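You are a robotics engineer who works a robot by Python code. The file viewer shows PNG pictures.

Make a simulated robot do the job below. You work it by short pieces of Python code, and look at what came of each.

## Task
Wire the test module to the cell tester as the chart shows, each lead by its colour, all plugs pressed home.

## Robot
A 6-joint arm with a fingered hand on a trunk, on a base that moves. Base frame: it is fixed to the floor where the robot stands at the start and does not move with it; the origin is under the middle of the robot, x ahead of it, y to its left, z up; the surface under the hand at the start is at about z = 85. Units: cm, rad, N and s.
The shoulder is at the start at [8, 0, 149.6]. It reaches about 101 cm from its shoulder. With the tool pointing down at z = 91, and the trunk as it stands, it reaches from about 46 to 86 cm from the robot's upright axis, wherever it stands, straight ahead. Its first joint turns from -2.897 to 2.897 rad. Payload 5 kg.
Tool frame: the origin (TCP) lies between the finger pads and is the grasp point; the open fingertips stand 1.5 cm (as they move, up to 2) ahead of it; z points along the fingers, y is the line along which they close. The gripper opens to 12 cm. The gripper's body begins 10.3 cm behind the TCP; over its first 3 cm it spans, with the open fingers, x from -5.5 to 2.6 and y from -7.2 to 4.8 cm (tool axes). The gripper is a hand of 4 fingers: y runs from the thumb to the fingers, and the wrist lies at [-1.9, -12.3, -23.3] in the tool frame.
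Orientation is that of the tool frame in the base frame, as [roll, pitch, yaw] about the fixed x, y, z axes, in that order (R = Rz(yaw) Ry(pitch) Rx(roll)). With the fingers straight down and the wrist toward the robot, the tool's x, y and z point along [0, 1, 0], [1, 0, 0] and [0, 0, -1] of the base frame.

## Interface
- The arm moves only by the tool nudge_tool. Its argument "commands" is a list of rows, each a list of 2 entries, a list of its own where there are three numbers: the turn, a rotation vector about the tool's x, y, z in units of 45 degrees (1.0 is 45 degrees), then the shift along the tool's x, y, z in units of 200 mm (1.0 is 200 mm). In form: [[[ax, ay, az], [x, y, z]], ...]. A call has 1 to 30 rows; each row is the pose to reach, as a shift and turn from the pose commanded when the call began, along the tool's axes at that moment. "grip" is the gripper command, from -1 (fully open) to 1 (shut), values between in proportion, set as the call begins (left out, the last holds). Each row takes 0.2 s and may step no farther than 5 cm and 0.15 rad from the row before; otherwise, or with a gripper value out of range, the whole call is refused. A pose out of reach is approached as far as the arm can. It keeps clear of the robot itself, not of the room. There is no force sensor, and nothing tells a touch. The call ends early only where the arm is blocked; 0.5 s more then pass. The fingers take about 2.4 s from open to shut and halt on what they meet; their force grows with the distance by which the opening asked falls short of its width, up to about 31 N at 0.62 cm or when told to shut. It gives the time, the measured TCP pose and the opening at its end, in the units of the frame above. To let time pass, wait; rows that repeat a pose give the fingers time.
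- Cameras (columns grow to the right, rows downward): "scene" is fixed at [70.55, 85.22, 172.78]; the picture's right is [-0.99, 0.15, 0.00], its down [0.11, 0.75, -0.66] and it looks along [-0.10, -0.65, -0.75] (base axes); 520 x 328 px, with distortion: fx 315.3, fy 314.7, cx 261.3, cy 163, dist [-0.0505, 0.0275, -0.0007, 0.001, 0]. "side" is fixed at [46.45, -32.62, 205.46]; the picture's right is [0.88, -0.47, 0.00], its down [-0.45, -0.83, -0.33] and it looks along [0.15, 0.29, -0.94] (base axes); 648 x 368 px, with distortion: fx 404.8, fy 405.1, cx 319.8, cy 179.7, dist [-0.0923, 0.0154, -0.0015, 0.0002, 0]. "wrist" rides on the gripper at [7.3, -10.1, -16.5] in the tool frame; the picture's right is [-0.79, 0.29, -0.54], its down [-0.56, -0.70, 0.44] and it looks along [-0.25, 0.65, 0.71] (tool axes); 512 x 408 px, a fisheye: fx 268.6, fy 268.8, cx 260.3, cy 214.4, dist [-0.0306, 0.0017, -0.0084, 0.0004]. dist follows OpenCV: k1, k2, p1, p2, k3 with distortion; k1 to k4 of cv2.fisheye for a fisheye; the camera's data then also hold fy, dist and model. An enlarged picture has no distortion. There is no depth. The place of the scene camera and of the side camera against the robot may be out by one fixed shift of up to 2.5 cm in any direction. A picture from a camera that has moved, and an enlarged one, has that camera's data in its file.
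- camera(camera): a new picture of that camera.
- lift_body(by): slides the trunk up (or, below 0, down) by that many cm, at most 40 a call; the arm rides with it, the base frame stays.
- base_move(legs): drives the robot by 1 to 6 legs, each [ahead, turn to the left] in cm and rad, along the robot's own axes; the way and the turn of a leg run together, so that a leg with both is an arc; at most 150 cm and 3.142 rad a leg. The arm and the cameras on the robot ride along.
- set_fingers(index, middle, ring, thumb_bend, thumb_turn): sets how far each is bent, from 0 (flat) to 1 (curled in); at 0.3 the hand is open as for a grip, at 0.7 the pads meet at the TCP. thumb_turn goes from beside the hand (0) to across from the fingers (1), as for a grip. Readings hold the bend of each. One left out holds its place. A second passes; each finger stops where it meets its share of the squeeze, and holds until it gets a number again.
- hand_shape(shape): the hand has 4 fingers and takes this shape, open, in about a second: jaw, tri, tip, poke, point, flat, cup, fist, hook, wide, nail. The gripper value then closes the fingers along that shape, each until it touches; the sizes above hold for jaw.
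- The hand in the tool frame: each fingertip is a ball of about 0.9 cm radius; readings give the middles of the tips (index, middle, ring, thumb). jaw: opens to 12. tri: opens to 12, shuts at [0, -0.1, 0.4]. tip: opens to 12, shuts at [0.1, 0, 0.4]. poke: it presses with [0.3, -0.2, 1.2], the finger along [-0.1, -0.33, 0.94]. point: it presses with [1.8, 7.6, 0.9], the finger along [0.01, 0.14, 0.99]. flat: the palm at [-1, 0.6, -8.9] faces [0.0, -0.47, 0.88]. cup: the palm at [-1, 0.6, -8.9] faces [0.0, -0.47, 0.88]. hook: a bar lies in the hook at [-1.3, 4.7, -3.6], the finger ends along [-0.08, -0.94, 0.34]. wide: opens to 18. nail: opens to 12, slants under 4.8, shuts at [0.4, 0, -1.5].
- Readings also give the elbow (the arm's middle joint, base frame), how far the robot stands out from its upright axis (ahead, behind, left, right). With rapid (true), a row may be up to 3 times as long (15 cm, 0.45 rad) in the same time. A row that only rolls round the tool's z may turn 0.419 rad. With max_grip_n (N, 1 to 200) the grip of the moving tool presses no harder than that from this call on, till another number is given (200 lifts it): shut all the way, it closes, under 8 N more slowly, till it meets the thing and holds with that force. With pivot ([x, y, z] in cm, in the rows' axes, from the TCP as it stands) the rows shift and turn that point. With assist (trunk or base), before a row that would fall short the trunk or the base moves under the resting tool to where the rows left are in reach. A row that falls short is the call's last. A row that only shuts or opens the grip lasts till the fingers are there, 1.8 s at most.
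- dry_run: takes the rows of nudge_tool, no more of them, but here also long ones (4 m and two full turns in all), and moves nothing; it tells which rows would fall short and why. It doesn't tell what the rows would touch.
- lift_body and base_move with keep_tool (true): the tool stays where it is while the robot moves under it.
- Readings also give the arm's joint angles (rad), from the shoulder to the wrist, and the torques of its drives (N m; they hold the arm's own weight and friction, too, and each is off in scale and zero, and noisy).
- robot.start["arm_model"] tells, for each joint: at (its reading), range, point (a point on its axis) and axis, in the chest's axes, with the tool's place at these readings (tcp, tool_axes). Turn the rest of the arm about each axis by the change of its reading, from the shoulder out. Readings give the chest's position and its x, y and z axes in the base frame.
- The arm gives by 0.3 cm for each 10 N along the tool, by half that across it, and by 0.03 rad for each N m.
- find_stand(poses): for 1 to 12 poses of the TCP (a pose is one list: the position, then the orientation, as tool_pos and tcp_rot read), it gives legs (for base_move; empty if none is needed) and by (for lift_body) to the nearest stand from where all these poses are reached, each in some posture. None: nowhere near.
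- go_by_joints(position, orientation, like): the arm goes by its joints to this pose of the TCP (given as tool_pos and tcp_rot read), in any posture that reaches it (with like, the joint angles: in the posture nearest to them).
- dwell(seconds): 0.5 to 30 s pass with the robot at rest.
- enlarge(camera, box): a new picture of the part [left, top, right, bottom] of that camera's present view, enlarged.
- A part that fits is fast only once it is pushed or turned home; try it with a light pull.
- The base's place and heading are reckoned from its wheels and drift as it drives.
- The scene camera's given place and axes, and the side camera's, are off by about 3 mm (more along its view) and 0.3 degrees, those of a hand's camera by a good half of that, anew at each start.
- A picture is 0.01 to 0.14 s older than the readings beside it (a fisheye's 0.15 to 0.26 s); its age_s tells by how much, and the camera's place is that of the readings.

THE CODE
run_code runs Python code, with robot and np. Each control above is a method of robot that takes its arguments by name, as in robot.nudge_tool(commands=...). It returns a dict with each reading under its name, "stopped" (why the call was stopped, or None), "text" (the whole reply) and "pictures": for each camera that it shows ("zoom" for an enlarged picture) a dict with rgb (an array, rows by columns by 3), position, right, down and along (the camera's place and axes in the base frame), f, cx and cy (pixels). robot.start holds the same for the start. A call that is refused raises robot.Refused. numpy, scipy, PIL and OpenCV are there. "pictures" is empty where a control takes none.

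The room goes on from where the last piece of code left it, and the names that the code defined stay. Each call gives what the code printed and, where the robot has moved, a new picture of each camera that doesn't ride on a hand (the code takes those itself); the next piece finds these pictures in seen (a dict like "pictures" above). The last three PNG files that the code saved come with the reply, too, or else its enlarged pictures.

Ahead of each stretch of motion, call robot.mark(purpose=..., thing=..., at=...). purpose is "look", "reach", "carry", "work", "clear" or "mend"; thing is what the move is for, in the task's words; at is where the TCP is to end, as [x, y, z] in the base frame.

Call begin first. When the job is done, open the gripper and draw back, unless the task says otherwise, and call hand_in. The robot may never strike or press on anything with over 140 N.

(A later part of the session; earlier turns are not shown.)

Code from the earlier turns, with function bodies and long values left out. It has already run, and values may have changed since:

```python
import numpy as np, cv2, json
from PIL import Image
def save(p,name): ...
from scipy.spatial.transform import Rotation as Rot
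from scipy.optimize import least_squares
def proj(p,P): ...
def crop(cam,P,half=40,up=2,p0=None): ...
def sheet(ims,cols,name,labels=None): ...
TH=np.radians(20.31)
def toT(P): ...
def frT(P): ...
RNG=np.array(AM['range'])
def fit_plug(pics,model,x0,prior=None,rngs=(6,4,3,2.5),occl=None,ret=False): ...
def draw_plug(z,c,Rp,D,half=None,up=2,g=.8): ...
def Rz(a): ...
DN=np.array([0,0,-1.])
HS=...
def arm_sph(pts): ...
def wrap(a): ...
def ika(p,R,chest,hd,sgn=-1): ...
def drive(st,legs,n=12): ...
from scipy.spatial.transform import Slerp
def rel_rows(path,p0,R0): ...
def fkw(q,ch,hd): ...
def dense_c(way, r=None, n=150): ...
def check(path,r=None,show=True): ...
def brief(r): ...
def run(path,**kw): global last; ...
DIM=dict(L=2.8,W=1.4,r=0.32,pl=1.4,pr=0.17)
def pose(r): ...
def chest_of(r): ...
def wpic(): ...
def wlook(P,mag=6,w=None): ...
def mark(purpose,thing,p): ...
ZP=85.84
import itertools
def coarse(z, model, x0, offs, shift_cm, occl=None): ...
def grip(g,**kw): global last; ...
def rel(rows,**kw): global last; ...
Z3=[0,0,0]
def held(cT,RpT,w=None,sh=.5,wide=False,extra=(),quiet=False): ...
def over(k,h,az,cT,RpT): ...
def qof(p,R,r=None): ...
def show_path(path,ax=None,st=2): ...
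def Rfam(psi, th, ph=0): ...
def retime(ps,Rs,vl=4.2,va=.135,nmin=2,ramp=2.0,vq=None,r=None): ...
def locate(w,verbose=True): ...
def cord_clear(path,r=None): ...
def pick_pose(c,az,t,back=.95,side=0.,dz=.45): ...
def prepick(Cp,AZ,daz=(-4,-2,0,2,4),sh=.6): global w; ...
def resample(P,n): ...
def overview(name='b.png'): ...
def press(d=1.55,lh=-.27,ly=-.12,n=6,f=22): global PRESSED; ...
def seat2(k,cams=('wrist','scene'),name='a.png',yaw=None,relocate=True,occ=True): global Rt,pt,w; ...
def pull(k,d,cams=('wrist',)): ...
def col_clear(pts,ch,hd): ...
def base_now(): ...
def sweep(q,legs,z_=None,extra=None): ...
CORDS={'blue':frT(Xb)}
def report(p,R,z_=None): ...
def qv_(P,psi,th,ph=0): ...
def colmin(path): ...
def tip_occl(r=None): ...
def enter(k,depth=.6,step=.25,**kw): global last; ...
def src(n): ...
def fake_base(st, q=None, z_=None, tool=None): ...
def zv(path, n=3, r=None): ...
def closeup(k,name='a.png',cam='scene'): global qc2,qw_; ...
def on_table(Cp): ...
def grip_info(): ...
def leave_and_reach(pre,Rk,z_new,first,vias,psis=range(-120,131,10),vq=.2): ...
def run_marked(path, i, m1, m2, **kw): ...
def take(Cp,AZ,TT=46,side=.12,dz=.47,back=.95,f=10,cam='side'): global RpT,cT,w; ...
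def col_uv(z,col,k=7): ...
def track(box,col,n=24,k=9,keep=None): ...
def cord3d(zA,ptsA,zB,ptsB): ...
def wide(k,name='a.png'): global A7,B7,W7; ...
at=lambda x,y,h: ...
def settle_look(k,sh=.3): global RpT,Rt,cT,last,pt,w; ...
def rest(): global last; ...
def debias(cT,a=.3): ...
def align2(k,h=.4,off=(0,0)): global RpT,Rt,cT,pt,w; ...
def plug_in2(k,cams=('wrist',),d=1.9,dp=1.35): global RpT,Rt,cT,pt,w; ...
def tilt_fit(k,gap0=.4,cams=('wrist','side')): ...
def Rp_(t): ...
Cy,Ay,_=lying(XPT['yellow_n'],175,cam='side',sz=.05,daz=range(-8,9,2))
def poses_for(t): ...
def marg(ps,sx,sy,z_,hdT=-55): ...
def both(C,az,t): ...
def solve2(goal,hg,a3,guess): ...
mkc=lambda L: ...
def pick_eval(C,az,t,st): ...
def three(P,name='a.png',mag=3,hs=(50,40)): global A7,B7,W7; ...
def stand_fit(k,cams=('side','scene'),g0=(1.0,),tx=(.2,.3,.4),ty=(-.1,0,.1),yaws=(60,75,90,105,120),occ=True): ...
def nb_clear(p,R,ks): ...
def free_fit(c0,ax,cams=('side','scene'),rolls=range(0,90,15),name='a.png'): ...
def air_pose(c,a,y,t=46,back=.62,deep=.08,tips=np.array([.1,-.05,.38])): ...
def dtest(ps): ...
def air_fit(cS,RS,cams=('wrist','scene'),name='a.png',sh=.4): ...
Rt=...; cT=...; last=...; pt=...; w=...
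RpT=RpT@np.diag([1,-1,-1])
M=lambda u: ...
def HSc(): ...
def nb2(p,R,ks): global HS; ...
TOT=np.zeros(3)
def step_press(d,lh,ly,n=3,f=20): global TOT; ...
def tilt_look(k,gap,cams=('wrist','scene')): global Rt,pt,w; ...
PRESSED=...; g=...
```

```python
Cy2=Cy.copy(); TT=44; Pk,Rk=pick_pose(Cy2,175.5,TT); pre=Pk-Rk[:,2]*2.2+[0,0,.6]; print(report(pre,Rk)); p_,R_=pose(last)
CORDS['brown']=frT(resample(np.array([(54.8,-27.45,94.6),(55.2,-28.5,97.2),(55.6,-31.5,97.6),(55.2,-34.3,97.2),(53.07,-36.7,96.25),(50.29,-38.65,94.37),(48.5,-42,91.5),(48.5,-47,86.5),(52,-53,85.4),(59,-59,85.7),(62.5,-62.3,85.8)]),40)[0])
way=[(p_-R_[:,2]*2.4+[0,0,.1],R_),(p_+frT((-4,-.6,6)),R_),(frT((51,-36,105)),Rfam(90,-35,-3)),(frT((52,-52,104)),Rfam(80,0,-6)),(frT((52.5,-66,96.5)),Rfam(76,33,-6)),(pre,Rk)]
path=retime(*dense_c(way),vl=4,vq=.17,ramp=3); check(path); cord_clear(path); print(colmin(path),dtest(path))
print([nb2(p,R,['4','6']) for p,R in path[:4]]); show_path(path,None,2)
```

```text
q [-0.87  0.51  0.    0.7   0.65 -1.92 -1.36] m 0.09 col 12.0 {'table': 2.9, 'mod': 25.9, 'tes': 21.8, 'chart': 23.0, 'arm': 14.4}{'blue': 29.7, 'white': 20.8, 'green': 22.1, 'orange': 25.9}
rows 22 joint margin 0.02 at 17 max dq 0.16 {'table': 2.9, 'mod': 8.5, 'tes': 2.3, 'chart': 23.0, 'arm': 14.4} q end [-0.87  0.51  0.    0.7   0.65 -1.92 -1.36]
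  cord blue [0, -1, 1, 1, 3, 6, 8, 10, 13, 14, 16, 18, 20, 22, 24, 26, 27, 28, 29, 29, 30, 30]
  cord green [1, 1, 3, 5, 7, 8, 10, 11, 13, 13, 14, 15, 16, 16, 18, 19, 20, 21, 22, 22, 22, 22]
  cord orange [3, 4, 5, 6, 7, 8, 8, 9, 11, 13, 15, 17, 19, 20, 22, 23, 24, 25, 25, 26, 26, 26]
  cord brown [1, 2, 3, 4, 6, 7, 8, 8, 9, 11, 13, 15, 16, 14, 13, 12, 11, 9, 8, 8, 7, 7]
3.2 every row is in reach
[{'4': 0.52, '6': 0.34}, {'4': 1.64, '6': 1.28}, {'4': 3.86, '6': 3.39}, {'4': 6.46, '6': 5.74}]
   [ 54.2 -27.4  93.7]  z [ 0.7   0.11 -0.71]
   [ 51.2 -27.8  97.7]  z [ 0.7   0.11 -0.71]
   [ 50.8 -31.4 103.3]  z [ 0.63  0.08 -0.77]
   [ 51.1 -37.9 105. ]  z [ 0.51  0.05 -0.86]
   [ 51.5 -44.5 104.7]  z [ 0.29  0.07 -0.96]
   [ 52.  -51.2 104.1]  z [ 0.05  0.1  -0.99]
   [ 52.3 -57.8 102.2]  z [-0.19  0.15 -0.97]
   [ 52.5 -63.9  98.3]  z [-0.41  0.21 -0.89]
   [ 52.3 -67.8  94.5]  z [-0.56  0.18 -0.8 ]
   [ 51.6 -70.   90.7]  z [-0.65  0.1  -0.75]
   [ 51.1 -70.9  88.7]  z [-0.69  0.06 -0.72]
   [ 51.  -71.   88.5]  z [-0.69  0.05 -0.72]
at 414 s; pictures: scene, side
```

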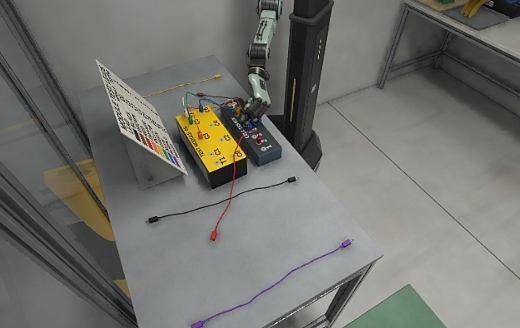

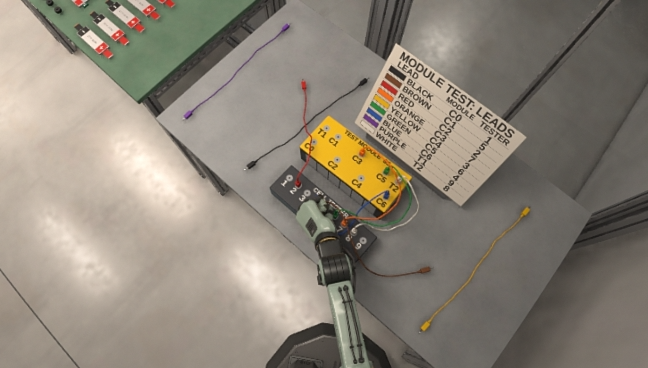

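```python
way[4]=(frT((52.5,-66,96)),Rfam(72,34,-10)); path=retime(*dense_c(way),vl=4,vq=.17,ramp=3); m=check(path); t_=dtest(path); print(t_)
if t_.startswith('every'):
    mark('clear','brown plug in 5',way[1][0]); run([(p_-[0,0,.08],R_)]*3+path[:4],grip=.71,max_grip_n=8)
    ref=path[3]; mark('reach','yellow lead, near plug',Pk); last=robot.nudge_tool(commands=rel_rows(path[4:],*ref),grip=.55); brief(last); rest(); print(last['joint torques'])
    Cp,AZ=prepick(Cy+frT([.1,-.3,0]),175.5,sh=.8); print(toT(on_table(Cp))); overview('b.png')
```

```text
rows 22 joint margin 0.05 at 18 max dq 0.16 {'table': 2.9, 'mod': 8.6, 'tes': 2.3, 'chart': 23.0, 'arm': 14.4} q end [-0.87  0.51  0.    0.7   0.65 -1.92 -1.36]
every row is in reach
t 416.5 T [ 50.89 -28.66 100.99] gap 1.71 tips [0.09, 1.82, 0.64] [-0.01, -1.9, 0.39] q [-1.981, 0.094, 0.0, 1.752, -0.023, -0.86, -0.925] stopped None
  err [0.18 0.02 0.21] [0.002 0.004 0.004]
t 420.6 T [ 51.1  -70.96  88.75] gap 2.79 tips [0.07, 2.2, 0.49] [0.03, -2.3, 0.32] q [-0.874, 0.513, 0.0, 0.689, 0.653, -1.923, -1.361] stopped None
[0.13, 19.6, -0.77, 7.52, 1.49, -1.35, 0.1]
lying T [ 48.9  -70.81  85.87] az 175.8 rms 0.63 score 0.79
[ 48.889 -70.797  85.84 ]
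at 421 s; pictures: scene, side, a.png, b.png
```

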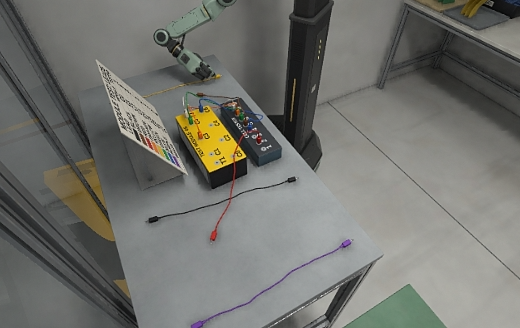

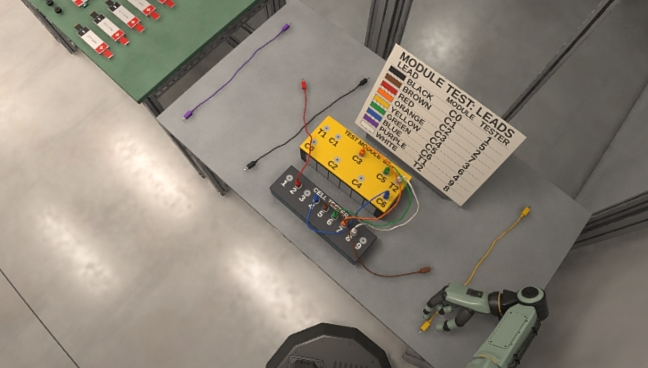

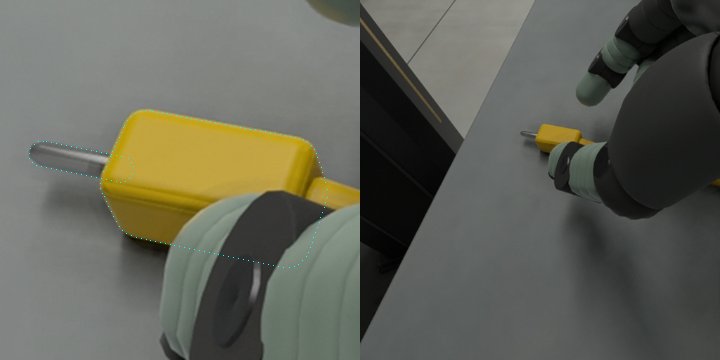

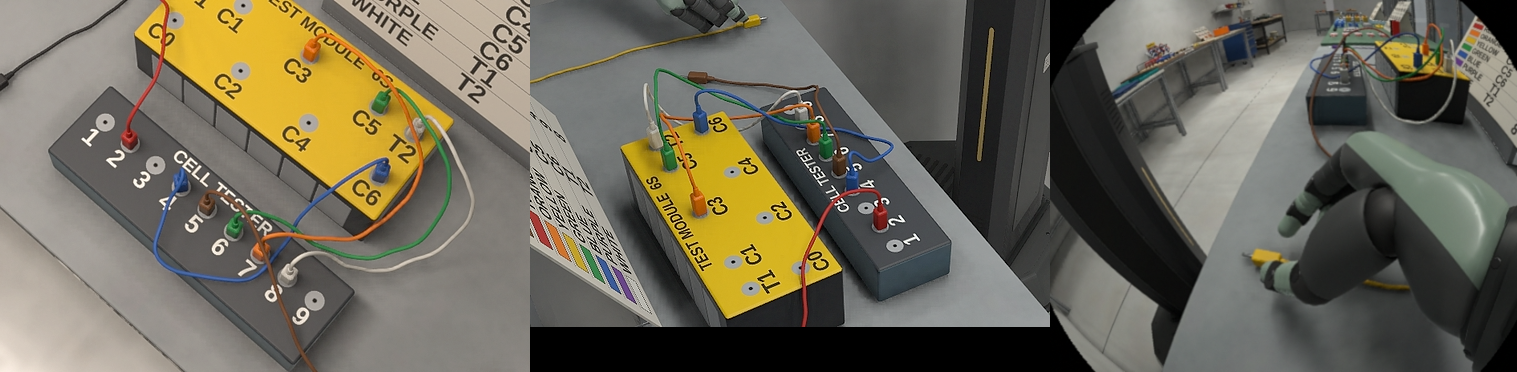

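```python
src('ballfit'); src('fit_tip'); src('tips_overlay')
p_,R_=pose(last); A7=crop('side',p_,100,3); B7=crop('scene',p_,75,4); ims=[]
for q in (A7,B7):
    m=(255*(q['rgb']/255.)**.6).astype(np.uint8)
    for i in (0,3):
        C=p_+R_@np.array(last['fingertips'][i]); u=proj(q,C)[0]; r_=q['f']*.9/((C-q['position'])@q['along'])
        for an in np.arange(0,6.28,.2): cv2.circle(m,(int(round(u[0]+r_*np.cos(an))),int(round(u[1]+r_*np.sin(an)))),1,(255,0,255),-1)
    ims.append(m)
sheet(ims,2,'a.png')
```

```text
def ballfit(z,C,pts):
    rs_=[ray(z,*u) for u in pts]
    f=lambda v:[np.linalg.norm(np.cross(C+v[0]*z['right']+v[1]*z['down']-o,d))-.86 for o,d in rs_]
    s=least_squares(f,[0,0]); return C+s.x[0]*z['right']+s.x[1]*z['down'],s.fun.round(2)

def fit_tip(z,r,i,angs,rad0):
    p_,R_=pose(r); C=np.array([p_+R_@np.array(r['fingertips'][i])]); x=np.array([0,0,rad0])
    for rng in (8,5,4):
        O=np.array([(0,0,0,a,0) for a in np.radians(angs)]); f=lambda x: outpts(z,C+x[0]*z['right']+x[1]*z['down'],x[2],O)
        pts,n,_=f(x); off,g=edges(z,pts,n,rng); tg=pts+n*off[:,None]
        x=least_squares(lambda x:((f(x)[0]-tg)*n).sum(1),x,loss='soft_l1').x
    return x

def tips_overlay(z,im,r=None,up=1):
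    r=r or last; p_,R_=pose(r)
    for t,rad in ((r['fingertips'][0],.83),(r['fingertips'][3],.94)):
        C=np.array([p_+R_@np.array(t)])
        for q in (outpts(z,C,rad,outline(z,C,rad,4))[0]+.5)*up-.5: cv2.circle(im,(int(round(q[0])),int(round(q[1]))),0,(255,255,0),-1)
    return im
at 421 s; pictures: a.png
```

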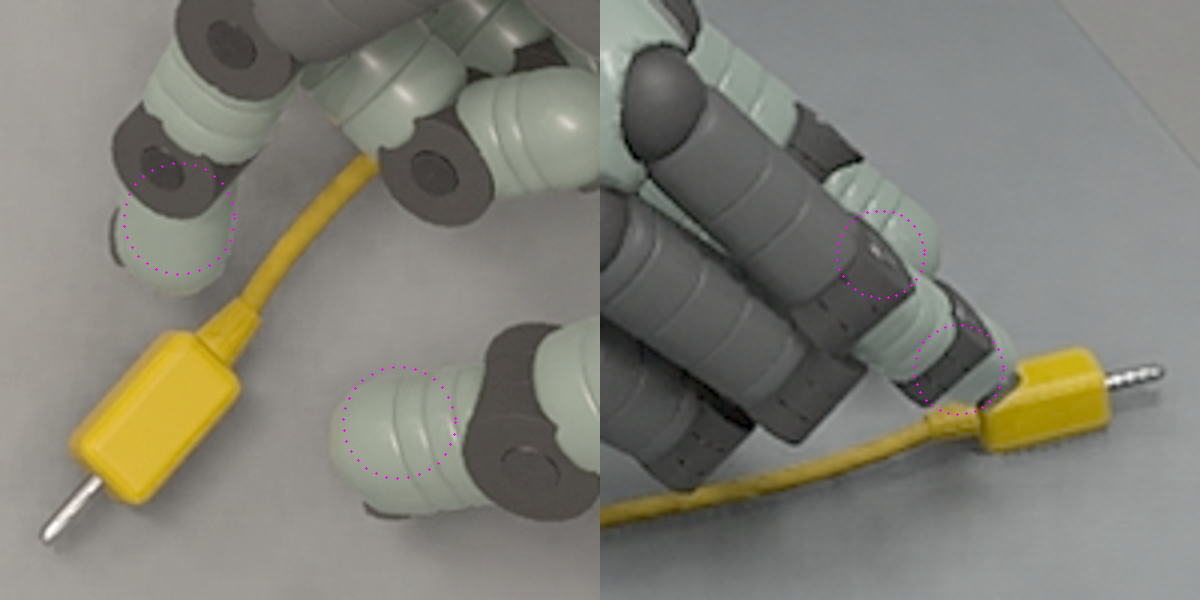

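```python
def go_down(Cp,AZ,TT,dz,back=1.0,side=.12):
    global Pk,Rk,last
    Pk,Rk=pick_pose(Cp,AZ,TT,side=side,dz=dz,back=back); p_,R_=pose(last); mid=Pk+(p_-Pk)*.3; mid[2]+=.15
    run(retime(*dense_c([(mid,Rk),(Pk,Rk)]),vl=1.2,ramp=1.2)+[(Pk,Rk)]); print('  tq',last['joint torques'])
def pinch(Cp,AZ,f=10,cam='side'):
    global cT,RpT,w
    grip(1,max_grip_n=f); print('  tq',last['joint torques']); p_,R_=pose(last); cT=R_.T@(Cp-p_); RpT=R_.T@Rz(TH+np.radians(AZ))
    w=wpic(); cT,RpT,im=held(cT,RpT,w); cT=debias(cT); grip_info()
    q=crop(cam,p_,64,4); sheet([im,(255*(q['rgb'][:510,:510]/255.)**.7).astype(np.uint8)],2,'a.png')
o=w['position']; Cp=o+(Cp-o)*(ZP-.07-o[2])/(Cp[2]-o[2]); print(toT(Cp))
go_down(Cp,AZ,44,.38,back=.95)
```

```text
[ 48.862 -70.759  85.77 ]
t 422.6 T [ 50.03 -70.72  86.46] gap 2.62 tips [0.03, 2.11, 0.42] [0.28, -2.36, 0.39] q [-0.878, 0.525, 0.0, 0.59, 0.637, -1.85, -1.414] stopped None
  err [ 0.21 -0.01  0.31] [-0.002  0.004  0.   ]
  tq [0.3, 15.68, -0.58, 5.97, 0.45, 0.27, -0.36]
at 423 s; pictures: scene, side
```

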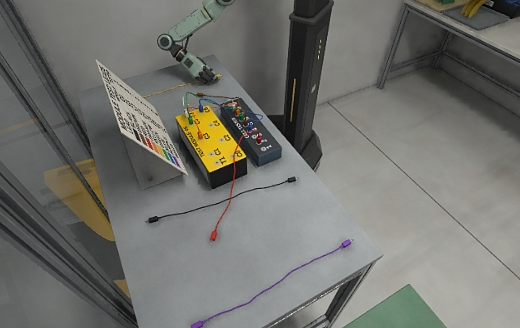

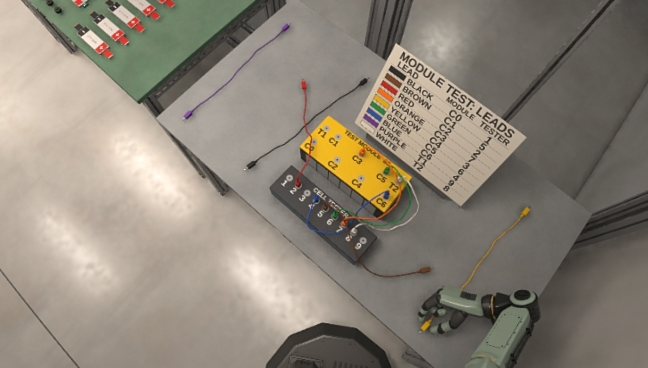

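```python
p_,R_=pose(last); rel([(Z3,R_.T@np.array([0,0,.09]))]); pinch(Cp,AZ)
```

```text
t 423.3 T [ 49.99 -70.72  86.57] gap 2.93 tips [0.07, 2.27, 0.47] [0.18, -2.36, 0.21] q [-0.876, 0.524, 0.0, 0.593, 0.637, -1.852, -1.412] stopped None
  tq [0.51, 16.05, -0.57, 6.22, 0.46, 0.44, -0.42]
t 424.2 T [ 49.89 -71.    86.28] gap 2.04 tips [0.17, 1.33, 0.25] [0.29, -1.6, 0.29] q [-0.876, 0.524, 0.0, 0.592, 0.634, -1.848, -1.415] stopped None
  tq [-0.48, 17.6, -0.7, 6.2, 1.21, -0.57, -0.16]
held c [ 0.39 -0.1   1.17] pitch 44.1 yaw -0.1 roll 2.2 rms 0.65 score 0.73
tips in plug frame [[-0.7, -1.56, 0.32], [-0.58, 1.37, 0.27]]
at 424 s; pictures: scene, side, a.png
```

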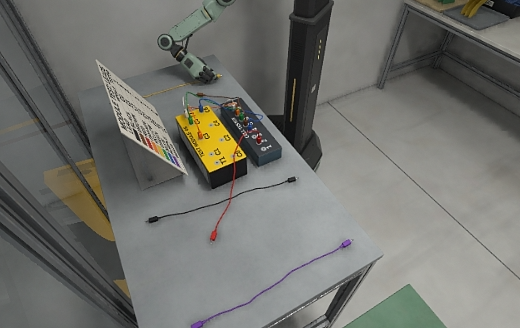

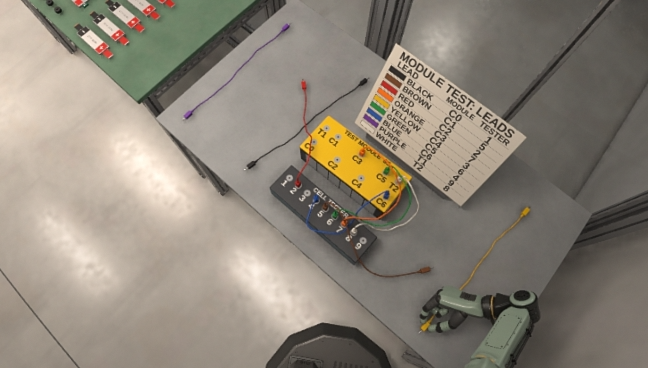

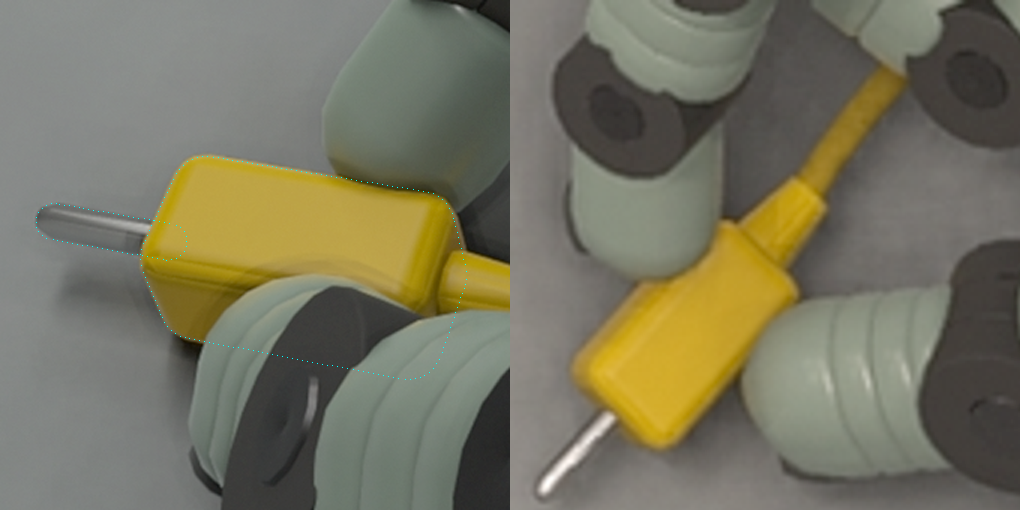

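```python
ch,hd=chest_of(last); q0=qof(*pose(last)); print(q0.round(2),RNG.round(2).tolist())
def hang_line(p,R):
    ax=R@RpT[:,0]; b=p+R@cT-ax*2.6; h=-ax*[1,1,0]; nh=np.linalg.norm(h); up=-ax[2]
    ang=np.arccos(np.clip(ax[2],-1,1)); Rb=1.7; hdir=h/max(nh,1e-6)
    top=b+hdir*Rb*(1-np.cos(ang))+np.array([0,0,-Rb*np.sin(ang)]); Lr=48.3-2.6-Rb*ang+2.8
    return top+np.outer(np.linspace(0,Lr,16),DN)
def hang_clear(p,R,pts):
    L=hang_line(p,R); A=np.vstack([arm_sph(pts),np.c_[HS[:,:3]@R.T+p,HS[:,3]][HS[:,2]<-6]]); return (np.linalg.norm(A[:,None,:3]-L[None,2:],axis=2)-A[:,3:]).min(),L[-1]
for P in ((60,-68,134),(60,-62,143),(60,-55,151),(56,-55,151),(64,-55,151)):
    o=[]
    for psi,th,ph in itertools.product(range(30,131,10),range(-50,51,10),range(-70,11,10)):
        R=Rfam(psi,th,ph); q,m,pts=ika(frT(P),R,ch,hd)
        if m>.15 and col_clear(pts,ch,hd)>2.5:
            c,tp=hang_clear(frT(P),R,pts)
            if c>5: o.append((round(float(np.linalg.norm(q-q0)),2),psi,th,ph,round(float(m),2),round(float(c),1),toT(tp).round(0).tolist(),q.round(2).tolist()))
    o.sort(); print(P,len(o)); [print('  ',t) for t in o[:4]]
```

```text
[-0.88  0.52  0.    0.6   0.63 -1.85 -1.41] [[-2.86, 2.86], [-1.15, 2.16], [0.0, 0.0], [0.03, 2.57], [-2.86, 2.86], [-2.01, 2.01], [-3.0, 3.0]]
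(60, -68, 134) 239
   (1.76, 90, -20, -50, 0.18, 8.4, [63.0, -71.0, 89.0], [-0.67, 0.46, 0.0, 1.9, 1.77, -1.83, -1.12])
   (1.77, 90, -30, -60, 0.19, 6.9, [63.0, -71.0, 89.0], [-0.66, 0.43, 0.0, 1.81, 1.91, -1.81, -1.37])
   (1.77, 90, -30, -50, 0.18, 7.7, [63.0, -71.0, 90.0], [-0.66, 0.44, 0.0, 1.93, 1.77, -1.82, -1.28])
   (1.77, 90, -20, -60, 0.21, 7.5, [63.0, -71.0, 89.0], [-0.67, 0.43, 0.0, 1.79, 1.9, -1.8, -1.21])
(60, -62, 143) 237
   (1.8, 100, -30, -50, 0.2, 7.7, [63.0, -65.0, 99.0], [-0.81, 0.64, 0.0, 1.9, 1.83, -1.8, -1.11])
   (1.81, 100, -40, -60, 0.22, 6.3, [63.0, -65.0, 98.0], [-0.81, 0.61, 0.0, 1.81, 1.97, -1.79, -1.36])
   (1.81, 100, -40, -50, 0.21, 7.0, [63.0, -65.0, 99.0], [-0.8, 0.62, 0.0, 1.93, 1.84, -1.79, -1.27])
   (1.81, 100, -30, -60, 0.24, 6.9, [63.0, -65.0, 98.0], [-0.81, 0.61, 0.0, 1.8, 1.96, -1.77, -1.2])
(60, -55, 151) 260
   (1.77, 110, -40, -50, 0.23, 7.0, [63.0, -58.0, 107.0], [-0.96, 0.83, 0.0, 1.81, 1.87, -1.78, -1.18])
   (1.78, 110, -50, -50, 0.24, 6.2, [63.0, -58.0, 107.0], [-0.96, 0.81, 0.0, 1.84, 1.87, -1.77, -1.34])
   (1.78, 110, -40, -40, 0.19, 7.7, [63.0, -58.0, 107.0], [-0.97, 0.86, 0.0, 1.91, 1.73, -1.82, -1.09])
   (1.78, 110, -30, -50, 0.22, 7.7, [64.0, -57.0, 107.0], [-0.97, 0.84, 0.0, 1.77, 1.86, -1.79, -1.02])
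(56, -55, 151) 228
   (1.87, 120, -50, -50, 0.17, 6.2, [59.0, -58.0, 107.0], [-0.98, 0.81, 0.0, 1.83, 2.01, -1.83, -1.32])
   (1.87, 120, -50, -40, 0.17, 6.7, [59.0, -58.0, 108.0], [-0.97, 0.82, 0.0, 1.95, 1.88, -1.84, -1.24])
   (1.87, 120, -40, -50, 0.16, 7.0, [60.0, -57.0, 107.0], [-0.99, 0.83, 0.0, 1.8, 2.0, -1.84, -1.16])
   (1.87, 120, -30, -50, 0.15, 7.7, [60.0, -56.0, 107.0], [-1.0, 0.85, 0.0, 1.77, 1.99, -1.85, -1.0])
(64, -55, 151) 303
   (1.65, 110, -40, -50, 0.21, 7.0, [67.0, -58.0, 107.0], [-0.97, 0.89, 0.0, 1.65, 1.84, -1.8, -1.28])
   (1.65, 110, -40, -40, 0.18, 7.7, [67.0, -58.0, 107.0], [-0.97, 0.91, 0.0, 1.77, 1.7, -1.83, -1.18])
   (1.65, 110, -30, -50, 0.2, 7.7, [68.0, -57.0, 107.0], [-0.97, 0.91, 0.0, 1.62, 1.84, -1.81, -1.12])
   (1.66, 110, -50, -40, 0.21, 6.7, [66.0, -58.0, 108.0], [-0.96, 0.87, 0.0, 1.82, 1.7, -1.8, -1.34])
at 424 s; pictures: none, as the robot has not moved
```

```python
p_,R_=pose(last); qh=qv_((60,-56,148.8),105,-35,-45); print(qh.round(2))
W=[(p_+[0,0,2.5],R_),(frT((55,-70.3,99)),Rfam(78,28,-17)),(frT((63,-69.5,116)),Rfam(80,8,-32)),(frT((67,-69,128)),Rfam(85,-10,-42)),(frT((66,-67.5,134)),Rfam(90,-20,-45)),(frT((60,-56,148.8)),Rfam(105,-35,-45))]
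ps,Rs=dense_c(W,n=300)
def retime_v(ps,Rs,vfun,ramp=3.,va=.135,vq=.17):
    ps=np.array(ps); rr=Rot.from_matrix(np.array(Rs)); v=np.array([vfun(toT(p)) for p in ps[1:]]); Q=np.array([qof(p,R) for p,R in zip(ps,Rs)])
    d=np.maximum.reduce([np.linalg.norm(np.diff(ps,axis=0),axis=1)/v,(rr[:-1].inv()*rr[1:]).magnitude()/va,np.abs(wrap(np.diff(Q,axis=0))).max(1)/vq])+1e-9
    s=np.r_[0,np.cumsum(d)]; n=int(np.ceil(s[-1]+ramp)); t=np.arange(n)+.5; w_=np.minimum(1,np.minimum(t,n-t)/ramp); u=np.minimum(np.cumsum(w_)/w_.sum()*s[-1],s[-1]); sl=Slerp(s,rr)
    return [(np.array([np.interp(x,s,ps[:,k]) for k in range(3)]),sl(x).as_matrix()) for x in u]
path=retime_v(ps,Rs,lambda P:np.interp(P[2],[86,112,124,133,140],[4,3.6,1.6,1.4,3.2])); check(path); print(colmin(path),dtest(path[:30]))
print([round(float(hang_clear(p,R,ika(p,R,ch,hd)[2])[0]),1) for p,R in path[12::3]])
st=base_now(); goal=np.array([6.3,-11.6])
mk=lambda v:[(-12,v[0]),(v[1],0.),(0,np.radians(-48)-st[2]-v[0])]
legs=mk(least_squares(lambda v:drive(st,mk(v))[-1][:2]-goal,[-.56,-47]).x); print(np.round(legs,3)); sweep(qh,legs)
for x,y,h in drive(st,legs)[5::6]:
    p,R=fkw(qh,frT([x,y,153.6]),h+TH); print(np.round([x,y,np.degrees(h)]),toT(p).round(0),toT(hang_line(p,R)[-1]).round(0))
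```

```text
[-0.94  0.78  0.    1.92  1.75 -1.78 -1.05]
rows 32 joint margin -0.00 at 4 max dq 0.17 {'table': 1.0, 'mod': 26.0, 'tes': 21.8, 'chart': 23.8, 'arm': 12.5} q end [-0.94  0.78  0.    1.92  1.75 -1.78 -1.05]
10.6 every row is in reach
[10.8, 10.2, 9.6, 9.1, 8.6, 8.1, 7.8]
[[-12.     -0.556]
 [-48.095   0.   ]
 [  0.      0.722]]
sweep {'table': 61.2, 'mod': 52.4, 'tes': 55.3, 'chart': 46.9, 'arm': 31.1, 'wall': 5.8, 'legs': 6.7, 'blue': 24.5, 'white': 31.0, 'green': 29.2, 'orange': 29.8, 'brown': 28.0}
[  8. -66. -73.] [ 60. -65. 149.] [ 62. -68. 105.]
[  7. -60. -89.] [ 57. -73. 149.] [ 58. -77. 105.]
[  7. -36. -89.] [ 57. -49. 149.] [ 58. -53. 105.]
[  6. -12. -89.] [ 57. -25. 149.] [ 58. -29. 105.]
[  6. -12. -69.] [ 58.  -6. 149.] [ 61. -10. 105.]
[  6. -12. -48.] [ 53.  11. 149.] [ 57.   9. 105.]
at 424 s; pictures: scene, side
```

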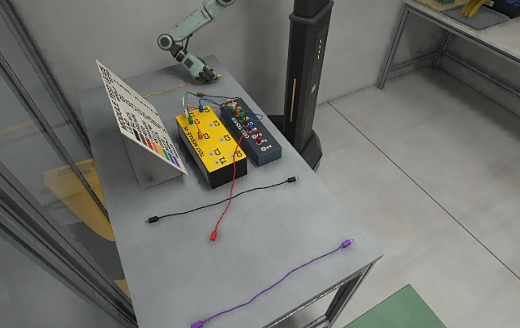

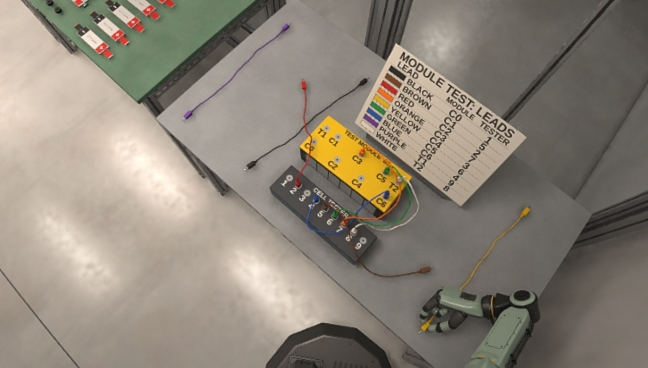

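```python
W[0]=(p_+[0,0,2.],R_@Rot.from_euler('x',np.radians(-2.5)).as_matrix()); W[1]=(frT((55,-70.3,99)),Rfam(74,28,-24)); W[2]=(frT((63,-69.5,116)),Rfam(78,8,-35))
ps,Rs=dense_c(W,n=300); path=retime_v(ps,Rs,lambda P:np.interp(P[2],[86,112,124,133,140],[4,3.6,1.6,1.4,3.2])); check(path); print(dtest(path[:30]))
keep=last; last=fake_base(np.r_[goal,np.radians(-48)],q=qh); chA,hdA=chest_of(last)
print(report(*over('3',1.8,180,cT,RpT)))
for P in ((62,11,132),(58,5,124),(53,-2,115),(52,-11,107)):
    o=[]
    for psi,th,ph in itertools.product(range(60,171,10),range(-50,11,10),range(-60,11,10)):
        R=Rfam(psi,th,ph); q,m,pts=ika(frT(P),R,chA,hdA)
        if m>.15 and col_clear(pts,chA,hdA)>2.5: o.append((round(float(np.linalg.norm(q-qh)+np.linalg.norm(q-qof(*over('3',6,180,cT,RpT)))),2),psi,th,ph,round(float(m),2),q.round(2).tolist()))
    o.sort(); print(P,len(o)); [print('  ',t) for t in o[:3]]
last=keep
```

```text
rows 32 joint margin 0.02 at 3 max dq 0.17 {'table': 1.0, 'mod': 26.1, 'tes': 21.8, 'chart': 23.9, 'arm': 12.5} q end [-0.94  0.78  0.    1.92  1.75 -1.78 -1.05]
every row is in reach
q [-0.34 -0.17  0.    1.9   0.94 -1.44 -2.33] m 0.56 col 5.2 {'table': 10.9, 'mod': 8.7, 'tes': 5.1, 'chart': 28.6, 'arm': 20.7}{'blue': 1.2, 'white': 14.5, 'green': 7.4, 'orange': 10.9, 'brown': 4.3}
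(62, 11, 132) 214
   (1.89, 100, -40, -40, 0.35, [-0.91, 0.5, 0.0, 1.85, 1.42, -1.66, -1.5])
   (1.91, 90, -40, -50, 0.48, [-0.9, 0.43, 0.0, 1.87, 1.48, -1.53, -1.54])
   (1.91, 90, -30, -50, 0.47, [-0.89, 0.45, 0.0, 1.84, 1.48, -1.54, -1.38])
(58, 5, 124) 191
   (1.87, 100, -30, -40, 0.24, [-0.79, 0.35, 0.0, 1.85, 1.47, -1.77, -1.49])
   (1.88, 90, -40, -40, 0.41, [-0.79, 0.22, 0.0, 2.03, 1.37, -1.6, -1.6])
   (1.88, 90, -30, -40, 0.37, [-0.79, 0.26, 0.0, 1.99, 1.37, -1.64, -1.42])
(53, -2, 115) 160
   (1.91, 90, -30, -40, 0.25, [-0.61, 0.07, 0.0, 1.95, 1.44, -1.76, -1.67])
   (1.91, 100, -40, -30, 0.19, [-0.64, 0.08, 0.0, 2.02, 1.36, -1.81, -1.82])
   (1.92, 90, -40, -30, 0.34, [-0.64, -0.01, 0.0, 2.13, 1.28, -1.67, -1.77])
(52, -11, 107) 130
   (1.92, 90, -40, -20, 0.27, [-0.43, -0.09, 0.0, 2.05, 1.17, -1.74, -2.0])
   (1.93, 80, -30, -30, 0.28, [-0.4, -0.07, 0.0, 1.98, 1.26, -1.73, -1.83])
   (1.93, 90, -30, -20, 0.19, [-0.46, -0.02, 0.0, 2.02, 1.14, -1.82, -1.81])
at 424 s; pictures: scene, side
```

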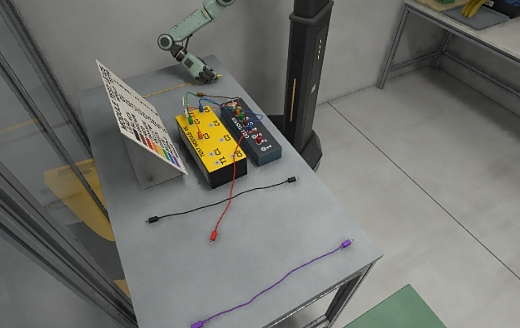

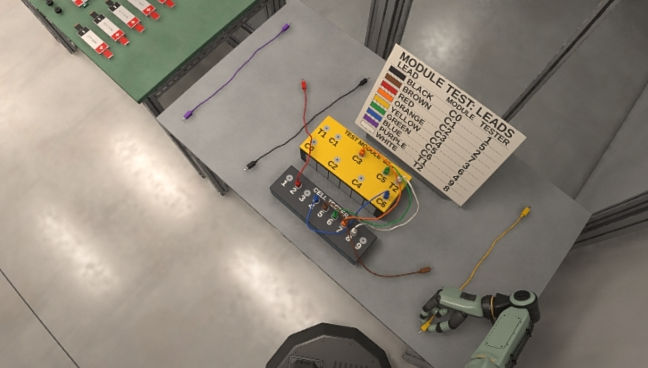

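```python
W[0]=(p_+[0,0,2.],R_@Rot.from_euler('x',np.radians(-3.5)).as_matrix()); W[1]=(frT((55,-70.3,99)),Rfam(72,28,-27))
ps,Rs=dense_c(W,n=300); path=retime_v(ps,Rs,lambda P:np.interp(P[2],[86,112,124,133,140],[4.4,4.2,1.9,1.6,3.6]),vq=.19); check(path); print(len(path))
path=[(p_,R_)]+path; t_=dtest(path[:30]); print(t_)
if t_.startswith('every'):
    mark('carry','yellow lead to tester socket 3',path[-1][0]); run(path,grip=1,max_grip_n=15); rest()
    w=wpic(); c_,R2,im=held(cT,RpT,w); Image.fromarray(im).save('b.png')
```

```text
rows 30 joint margin 0.03 at 3 max dq 0.18 {'table': 1.1, 'mod': 26.1, 'tes': 21.8, 'chart': 23.9, 'arm': 12.5} q end [-0.94  0.78  0.    1.92  1.75 -1.78 -1.05]
30
every row is in reach
t 431.4 T [ 59.8  -55.98 148.82] gap 1.27 tips [0.21, 1.28, 0.42] [0.13, -1.54, 0.29] q [-0.935, 0.775, 0.0, 1.932, 1.751, -1.775, -1.047] stopped None
  err [-0.2   0.02  0.02] [ 0.002  0.    -0.002]
held c [ 0.83 -0.12  0.91] pitch 49.1 yaw 6.3 roll -0.9 rms 0.89 score 0.64
at 432 s; pictures: scene, side, b.png
```

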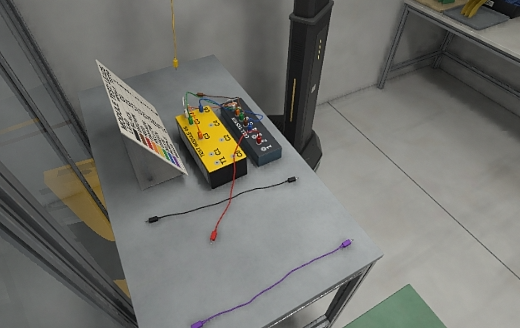

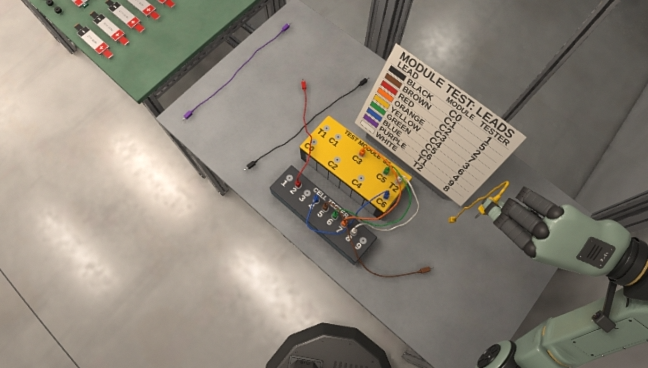

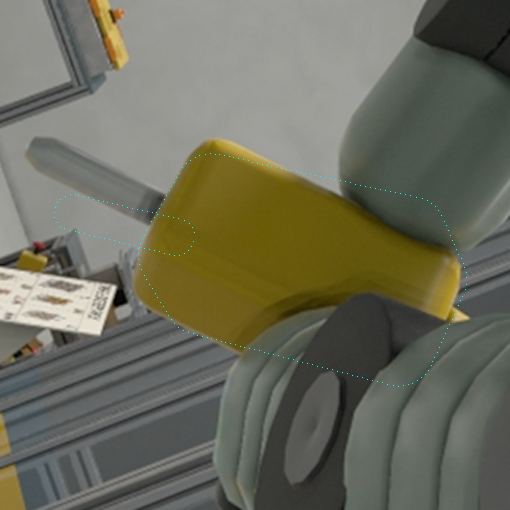

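```python
def held_wide(cT,RpT,angs=range(-35,11,5),extra=()):
    T=np.array(last['fingertips']); piv=(T[0]+T[3])/2; out=[]
    for a_ in angs:
        Q=Rot.from_rotvec([0,-np.radians(a_),0]).as_matrix(); c0=piv+Q@(cT-piv)
        p_,R_=pose(last); z=wlook(p_+R_@(cT+RpT[:,0]*.6),6,w) if not out else z; occl=tip_occl(); ym=piv[1]+.05
        Rp0=R_@Q@RpT; model=lambda x,Rp0=Rp0:(x[:3],Rp0@Rot.from_rotvec(x[3:6]).as_matrix(),DIM)
        s,x,d=coarse(z,model,np.r_[p_+R_@c0,0,0,0],[np.r_[0,0,0,0,0,b] for b in np.radians((-6,-3,0,3,6))],.3,occl); x[:3]+=d[0]*z['right']+d[1]*z['down']
        x,rms=fit_plug([z]+list(extra),model,x,prior=lambda x:np.r_[((x[:3]-p_)@R_[:,1]-ym)/.12,x[3:6]/.15],rngs=(3,3,2.5,2,2),occl=occl)
        sc=coarse(z,model,x,[np.zeros(6)],.001,occl)[0]; c,Rp,_=model(x); out.append((rms*.5-sc,rms,sc,R_.T@(c-p_),R_.T@Rp,c,Rp))
    out.sort(key=lambda t:t[0])
    for _,rms,sc,c1,R1,_,_ in out[:4]: ax=R1[:,0]; print(c1.round(2),'pitch %.1f yaw %.1f roll %.1f rms %.2f sc %.2f'%(np.degrees(np.arctan2(ax[2],ax[0])),np.degrees(np.arcsin(ax[1])),np.degrees(np.arcsin(R1[1,2])),rms,sc))
    return out[0][3],out[0][4],draw_plug(z,out[0][5],out[0][6],DIM,half=170,up=1.5,g=.7)
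w=wpic(); c_,R2,im=held_wide(cT,RpT); p_,R_=pose(last); q=crop('side',p_,128,2); sheet([im,draw_plug(q,p_+R_@c_,R_@R2,DIM,up=1,g=.7)[:510,:510]],2,'a.png')
print(toT(R_@R2[:,0]).round(2),toT(R_.T).round(2))
```

```text
[ 1.01 -0.13  0.91] pitch 0.2 yaw 3.4 roll 2.3 rms 0.45 sc 0.83
[ 1.02 -0.14  0.89] pitch -0.2 yaw 3.2 roll 1.8 rms 0.47 sc 0.83
[ 0.99 -0.05  1.02] pitch 17.4 yaw 10.0 roll 13.2 rms 0.96 sc 0.76
[ 1.02 -0.17  0.79] pitch 10.5 yaw -0.5 roll -3.6 rms 0.85 sc 0.66
[-0.82 -0.17 -0.54] [[-0.79 -0.21 -0.58]
 [-0.57  0.58  0.58]
 [ 0.21  0.79 -0.57]]
at 439 s; pictures: a.png
```

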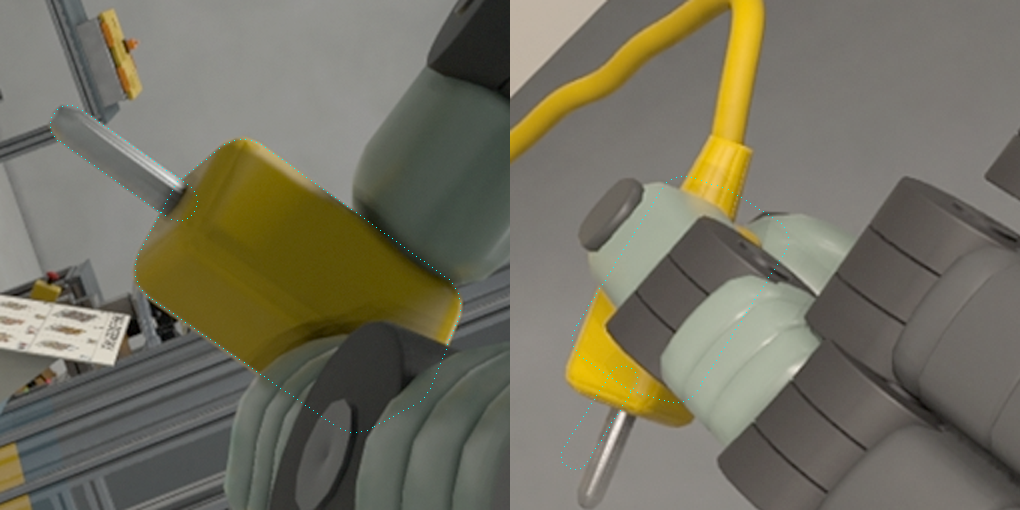

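```python
cT,RpT=c_,R2; p_,R_=pose(last); q0=qof(p_,R_); ch,hd=chest_of(last)
def R_g(g,az):
    g=np.array(g,float); g/=np.linalg.norm(g); R0=Rot.align_vectors([DN],[g])[0].as_matrix(); z=R0[:,2]; return Rz(TH+np.radians(az)-np.arctan2(z[1],z[0]))@R0
gT=(-.15,-.84,-.52); o=[]
for P in ((60,-56,154),(63,-55,154),(60,-50,154)):
    for az in range(-60,150,10):
        R=R_g(gT,az); q,m,pts=ika(frT(P),R,ch,hd)
        if m>.15 and col_clear(pts,ch,hd)>2.5:
            c,tp=hang_clear(frT(P),R,pts)
            if c>4: o.append((round(float(np.linalg.norm(q-q0)),2),P,az,round(float(m),2),round(float(c),1),toT(tp).round(0).tolist(),q.round(2).tolist()))
o.sort(); [print(t) for t in o[:6]]
done=False
for t in o[:6]:
    R1=R_g(gT,t[2]); path=zv(retime(*dense_c([(frT(t[1]),R1)]),vl=2,va=.13,vq=.16,ramp=2.5)); m=check(path)
    hc=min(hang_clear(p,R,ika(p,R,ch,hd)[2])[0] for p,R in path); print(hc)
    if m>.08 and hc>3 and len(path)<=30 and dtest(path).startswith('every'):
        mark('mend','turn the yellow plug back in the pinch',path[-1][0]); run(path); done=True; break
if done:
    w=wpic(); save(wlook(pose(last)[0]+pose(last)[1]@np.array([.8,0,.8]),5,w),'a.png')
```

```text
(1.26, (60, -56, 154), 120, 0.16, 5.0, [62.0, -54.0, 106.0], [-1.19, 0.45, 0.0, 1.62, 2.7, -1.14, -0.92])
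(1.27, (63, -55, 154), 120, 0.15, 5.0, [65.0, -53.0, 106.0], [-1.2, 0.52, 0.0, 1.49, 2.71, -1.18, -0.95])
(1.28, (60, -56, 154), 110, 0.18, 5.0, [62.0, -54.0, 106.0], [-1.18, 0.4, 0.0, 1.7, 2.68, -1.05, -1.04])
(1.28, (63, -55, 154), 110, 0.17, 5.0, [65.0, -53.0, 106.0], [-1.19, 0.47, 0.0, 1.58, 2.69, -1.09, -1.07])
(1.3, (60, -50, 154), 120, 0.17, 5.0, [62.0, -48.0, 106.0], [-1.3, 0.48, 0.0, 1.56, 2.7, -1.12, -1.02])
(1.33, (60, -50, 154), 110, 0.18, 5.0, [62.0, -48.0, 106.0], [-1.3, 0.43, 0.0, 1.65, 2.68, -1.02, -1.16])
rows 18 joint margin 0.16 at 17 max dq 0.08 {'table': 41.5, 'mod': 40.4, 'tes': 42.6, 'chart': 30.8, 'arm': 27.3} q end [-1.19  0.45  0.    1.62  2.7  -1.14 -0.92]
5.0140307187076845
t 446.7 T [ 59.83 -55.96 153.94] gap 1.1 tips [0.27, 1.28, 0.53] [0.33, -1.56, 0.31] q [-1.19, 0.45, 0.0, 1.621, 2.695, -1.14, -0.916] stopped None
  err [-0.17  0.04 -0.06] [-0.004 -0.006 -0.009]
at 447 s; pictures: scene, side, a.png
```

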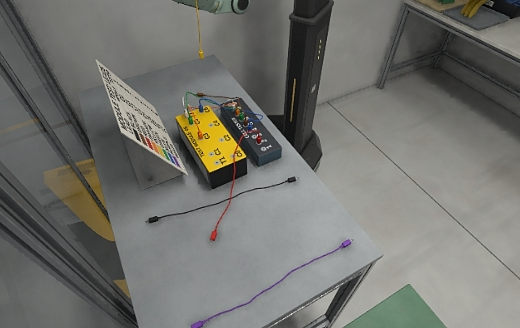

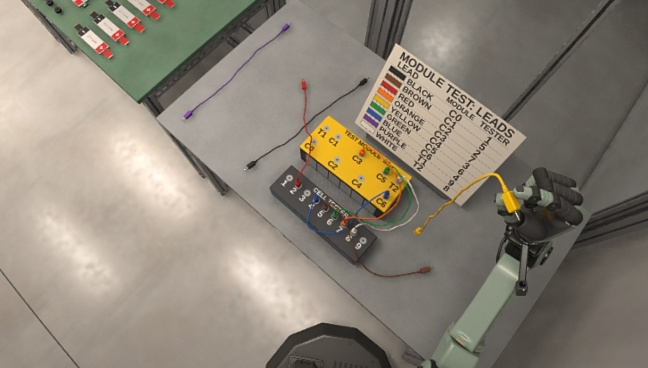

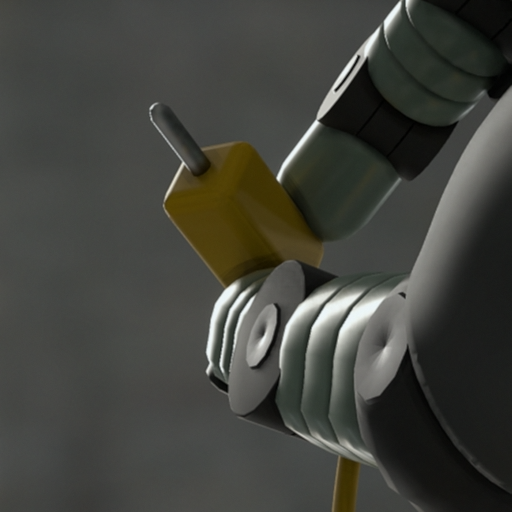

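```python
def snap():
    w_=wpic(); p_,R_=pose(last); return wlook(p_+R_@np.array([.8,0,.8]),6,w_),dict(last),tip_occl()
def fit_snap(S_,angs):
    z,r,occl=S_; p_,R_=pose(r); T=np.array(r['fingertips']); piv=(T[0]+T[3])/2; out=[]; ym=piv[1]+.05
    for a_ in angs:
        Q=Rot.from_rotvec([0,-np.radians(a_),0]).as_matrix(); Rp0=R_@Q@np.diag([1,-1,-1]); c0=piv+Q@np.array([.75,0,.45])
        model=lambda x,Rp0=Rp0:(x[:3],Rp0@Rot.from_rotvec(x[3:6]).as_matrix(),DIM)
        s,x,d=coarse(z,model,np.r_[p_+R_@c0,0,0,0],[np.r_[0,0,0,0,0,b] for b in np.radians((-5,0,5))],.3,occl); x[:3]+=d[0]*z['right']+d[1]*z['down']
        x,rms=fit_plug([z],model,x,prior=lambda x:np.r_[((x[:3]-p_)@R_[:,1]-ym)/.12,x[3:6]/.15],rngs=(3,3,2.5,2),occl=occl)
        sc=coarse(z,model,x,[np.zeros(6)],.001,occl)[0]; c,Rp,_=model(x); out.append((rms*.5-sc,rms,sc,R_.T@(c-p_),R_.T@Rp,c,Rp))
    out.sort(key=lambda t:t[0]); _,rms,sc,c1,R1,c,Rp=out[0]; ax=R1[:,0]
    print('t',r['t'],c1.round(2),'pitch %.1f yaw %.1f roll %.1f rms %.2f sc %.2f'%(np.degrees(np.arctan2(ax[2],ax[0])),np.degrees(np.arcsin(ax[1])),np.degrees(np.arcsin(R1[1,2])),rms,sc),'tips',((T[[0,3]]-debias(c1))@R1).round(2).tolist())
    return c1,R1,draw_plug(z,c,Rp,DIM,half=170,up=1.5,g=.6)
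qh=qof(*pose(last)); st=base_now(); legs=mk(least_squares(lambda v:drive(st,mk(v))[-1][:2]-goal,[-.56,-47]).x)
ymin=min((toT(np.array(ika(*fkw(qh,frT([x,y,153.6]),h+TH),frT([x,y,153.6]),h+TH)[2]))[:,1]).min() for x,y,h in drive(st,legs)); print('arm axis y min',ymin)
S0=snap()
if ymin>-98:
    mark('carry','yellow lead to tester socket 3',frT([53,11,154])); last=robot.base_move(legs=[[float(a),float(b)] for a,b in legs]); brief(last); print(base_now(),np.degrees(base_now()[2]))
    S1=snap()
    i0=fit_snap(S0,range(-40,11,10))[2]; c_,R2,i1=fit_snap(S1,range(-40,61,10)); sheet([i0,i1],2,'a.png')
```

```text
arm axis y min -86.56796768415539
t 457.6 T [ 52.55  11.25 153.98] gap 1.29 tips [0.23, 1.22, 0.35] [0.17, -1.62, 0.26] q [-1.19, 0.452, 0.0, 1.618, 2.697, -1.14, -0.909] stopped None
[  6.45  -12.517  -0.818] -46.87831653602763
t 446.7 [ 1.21 -0.02  0.79] pitch -22.7 yaw 3.5 roll 0.9 rms 0.47 sc 0.86 tips [[-0.85, -1.49, 0.43], [-0.89, 1.35, 0.57]]
t 457.6 [ 1.16 -0.05  0.9 ] pitch -18.2 yaw 1.9 roll 4.0 rms 0.41 sc 0.82 tips [[-0.82, -1.4, 0.7], [-0.95, 1.44, 0.61]]
at 458 s; pictures: scene, side, a.png
```

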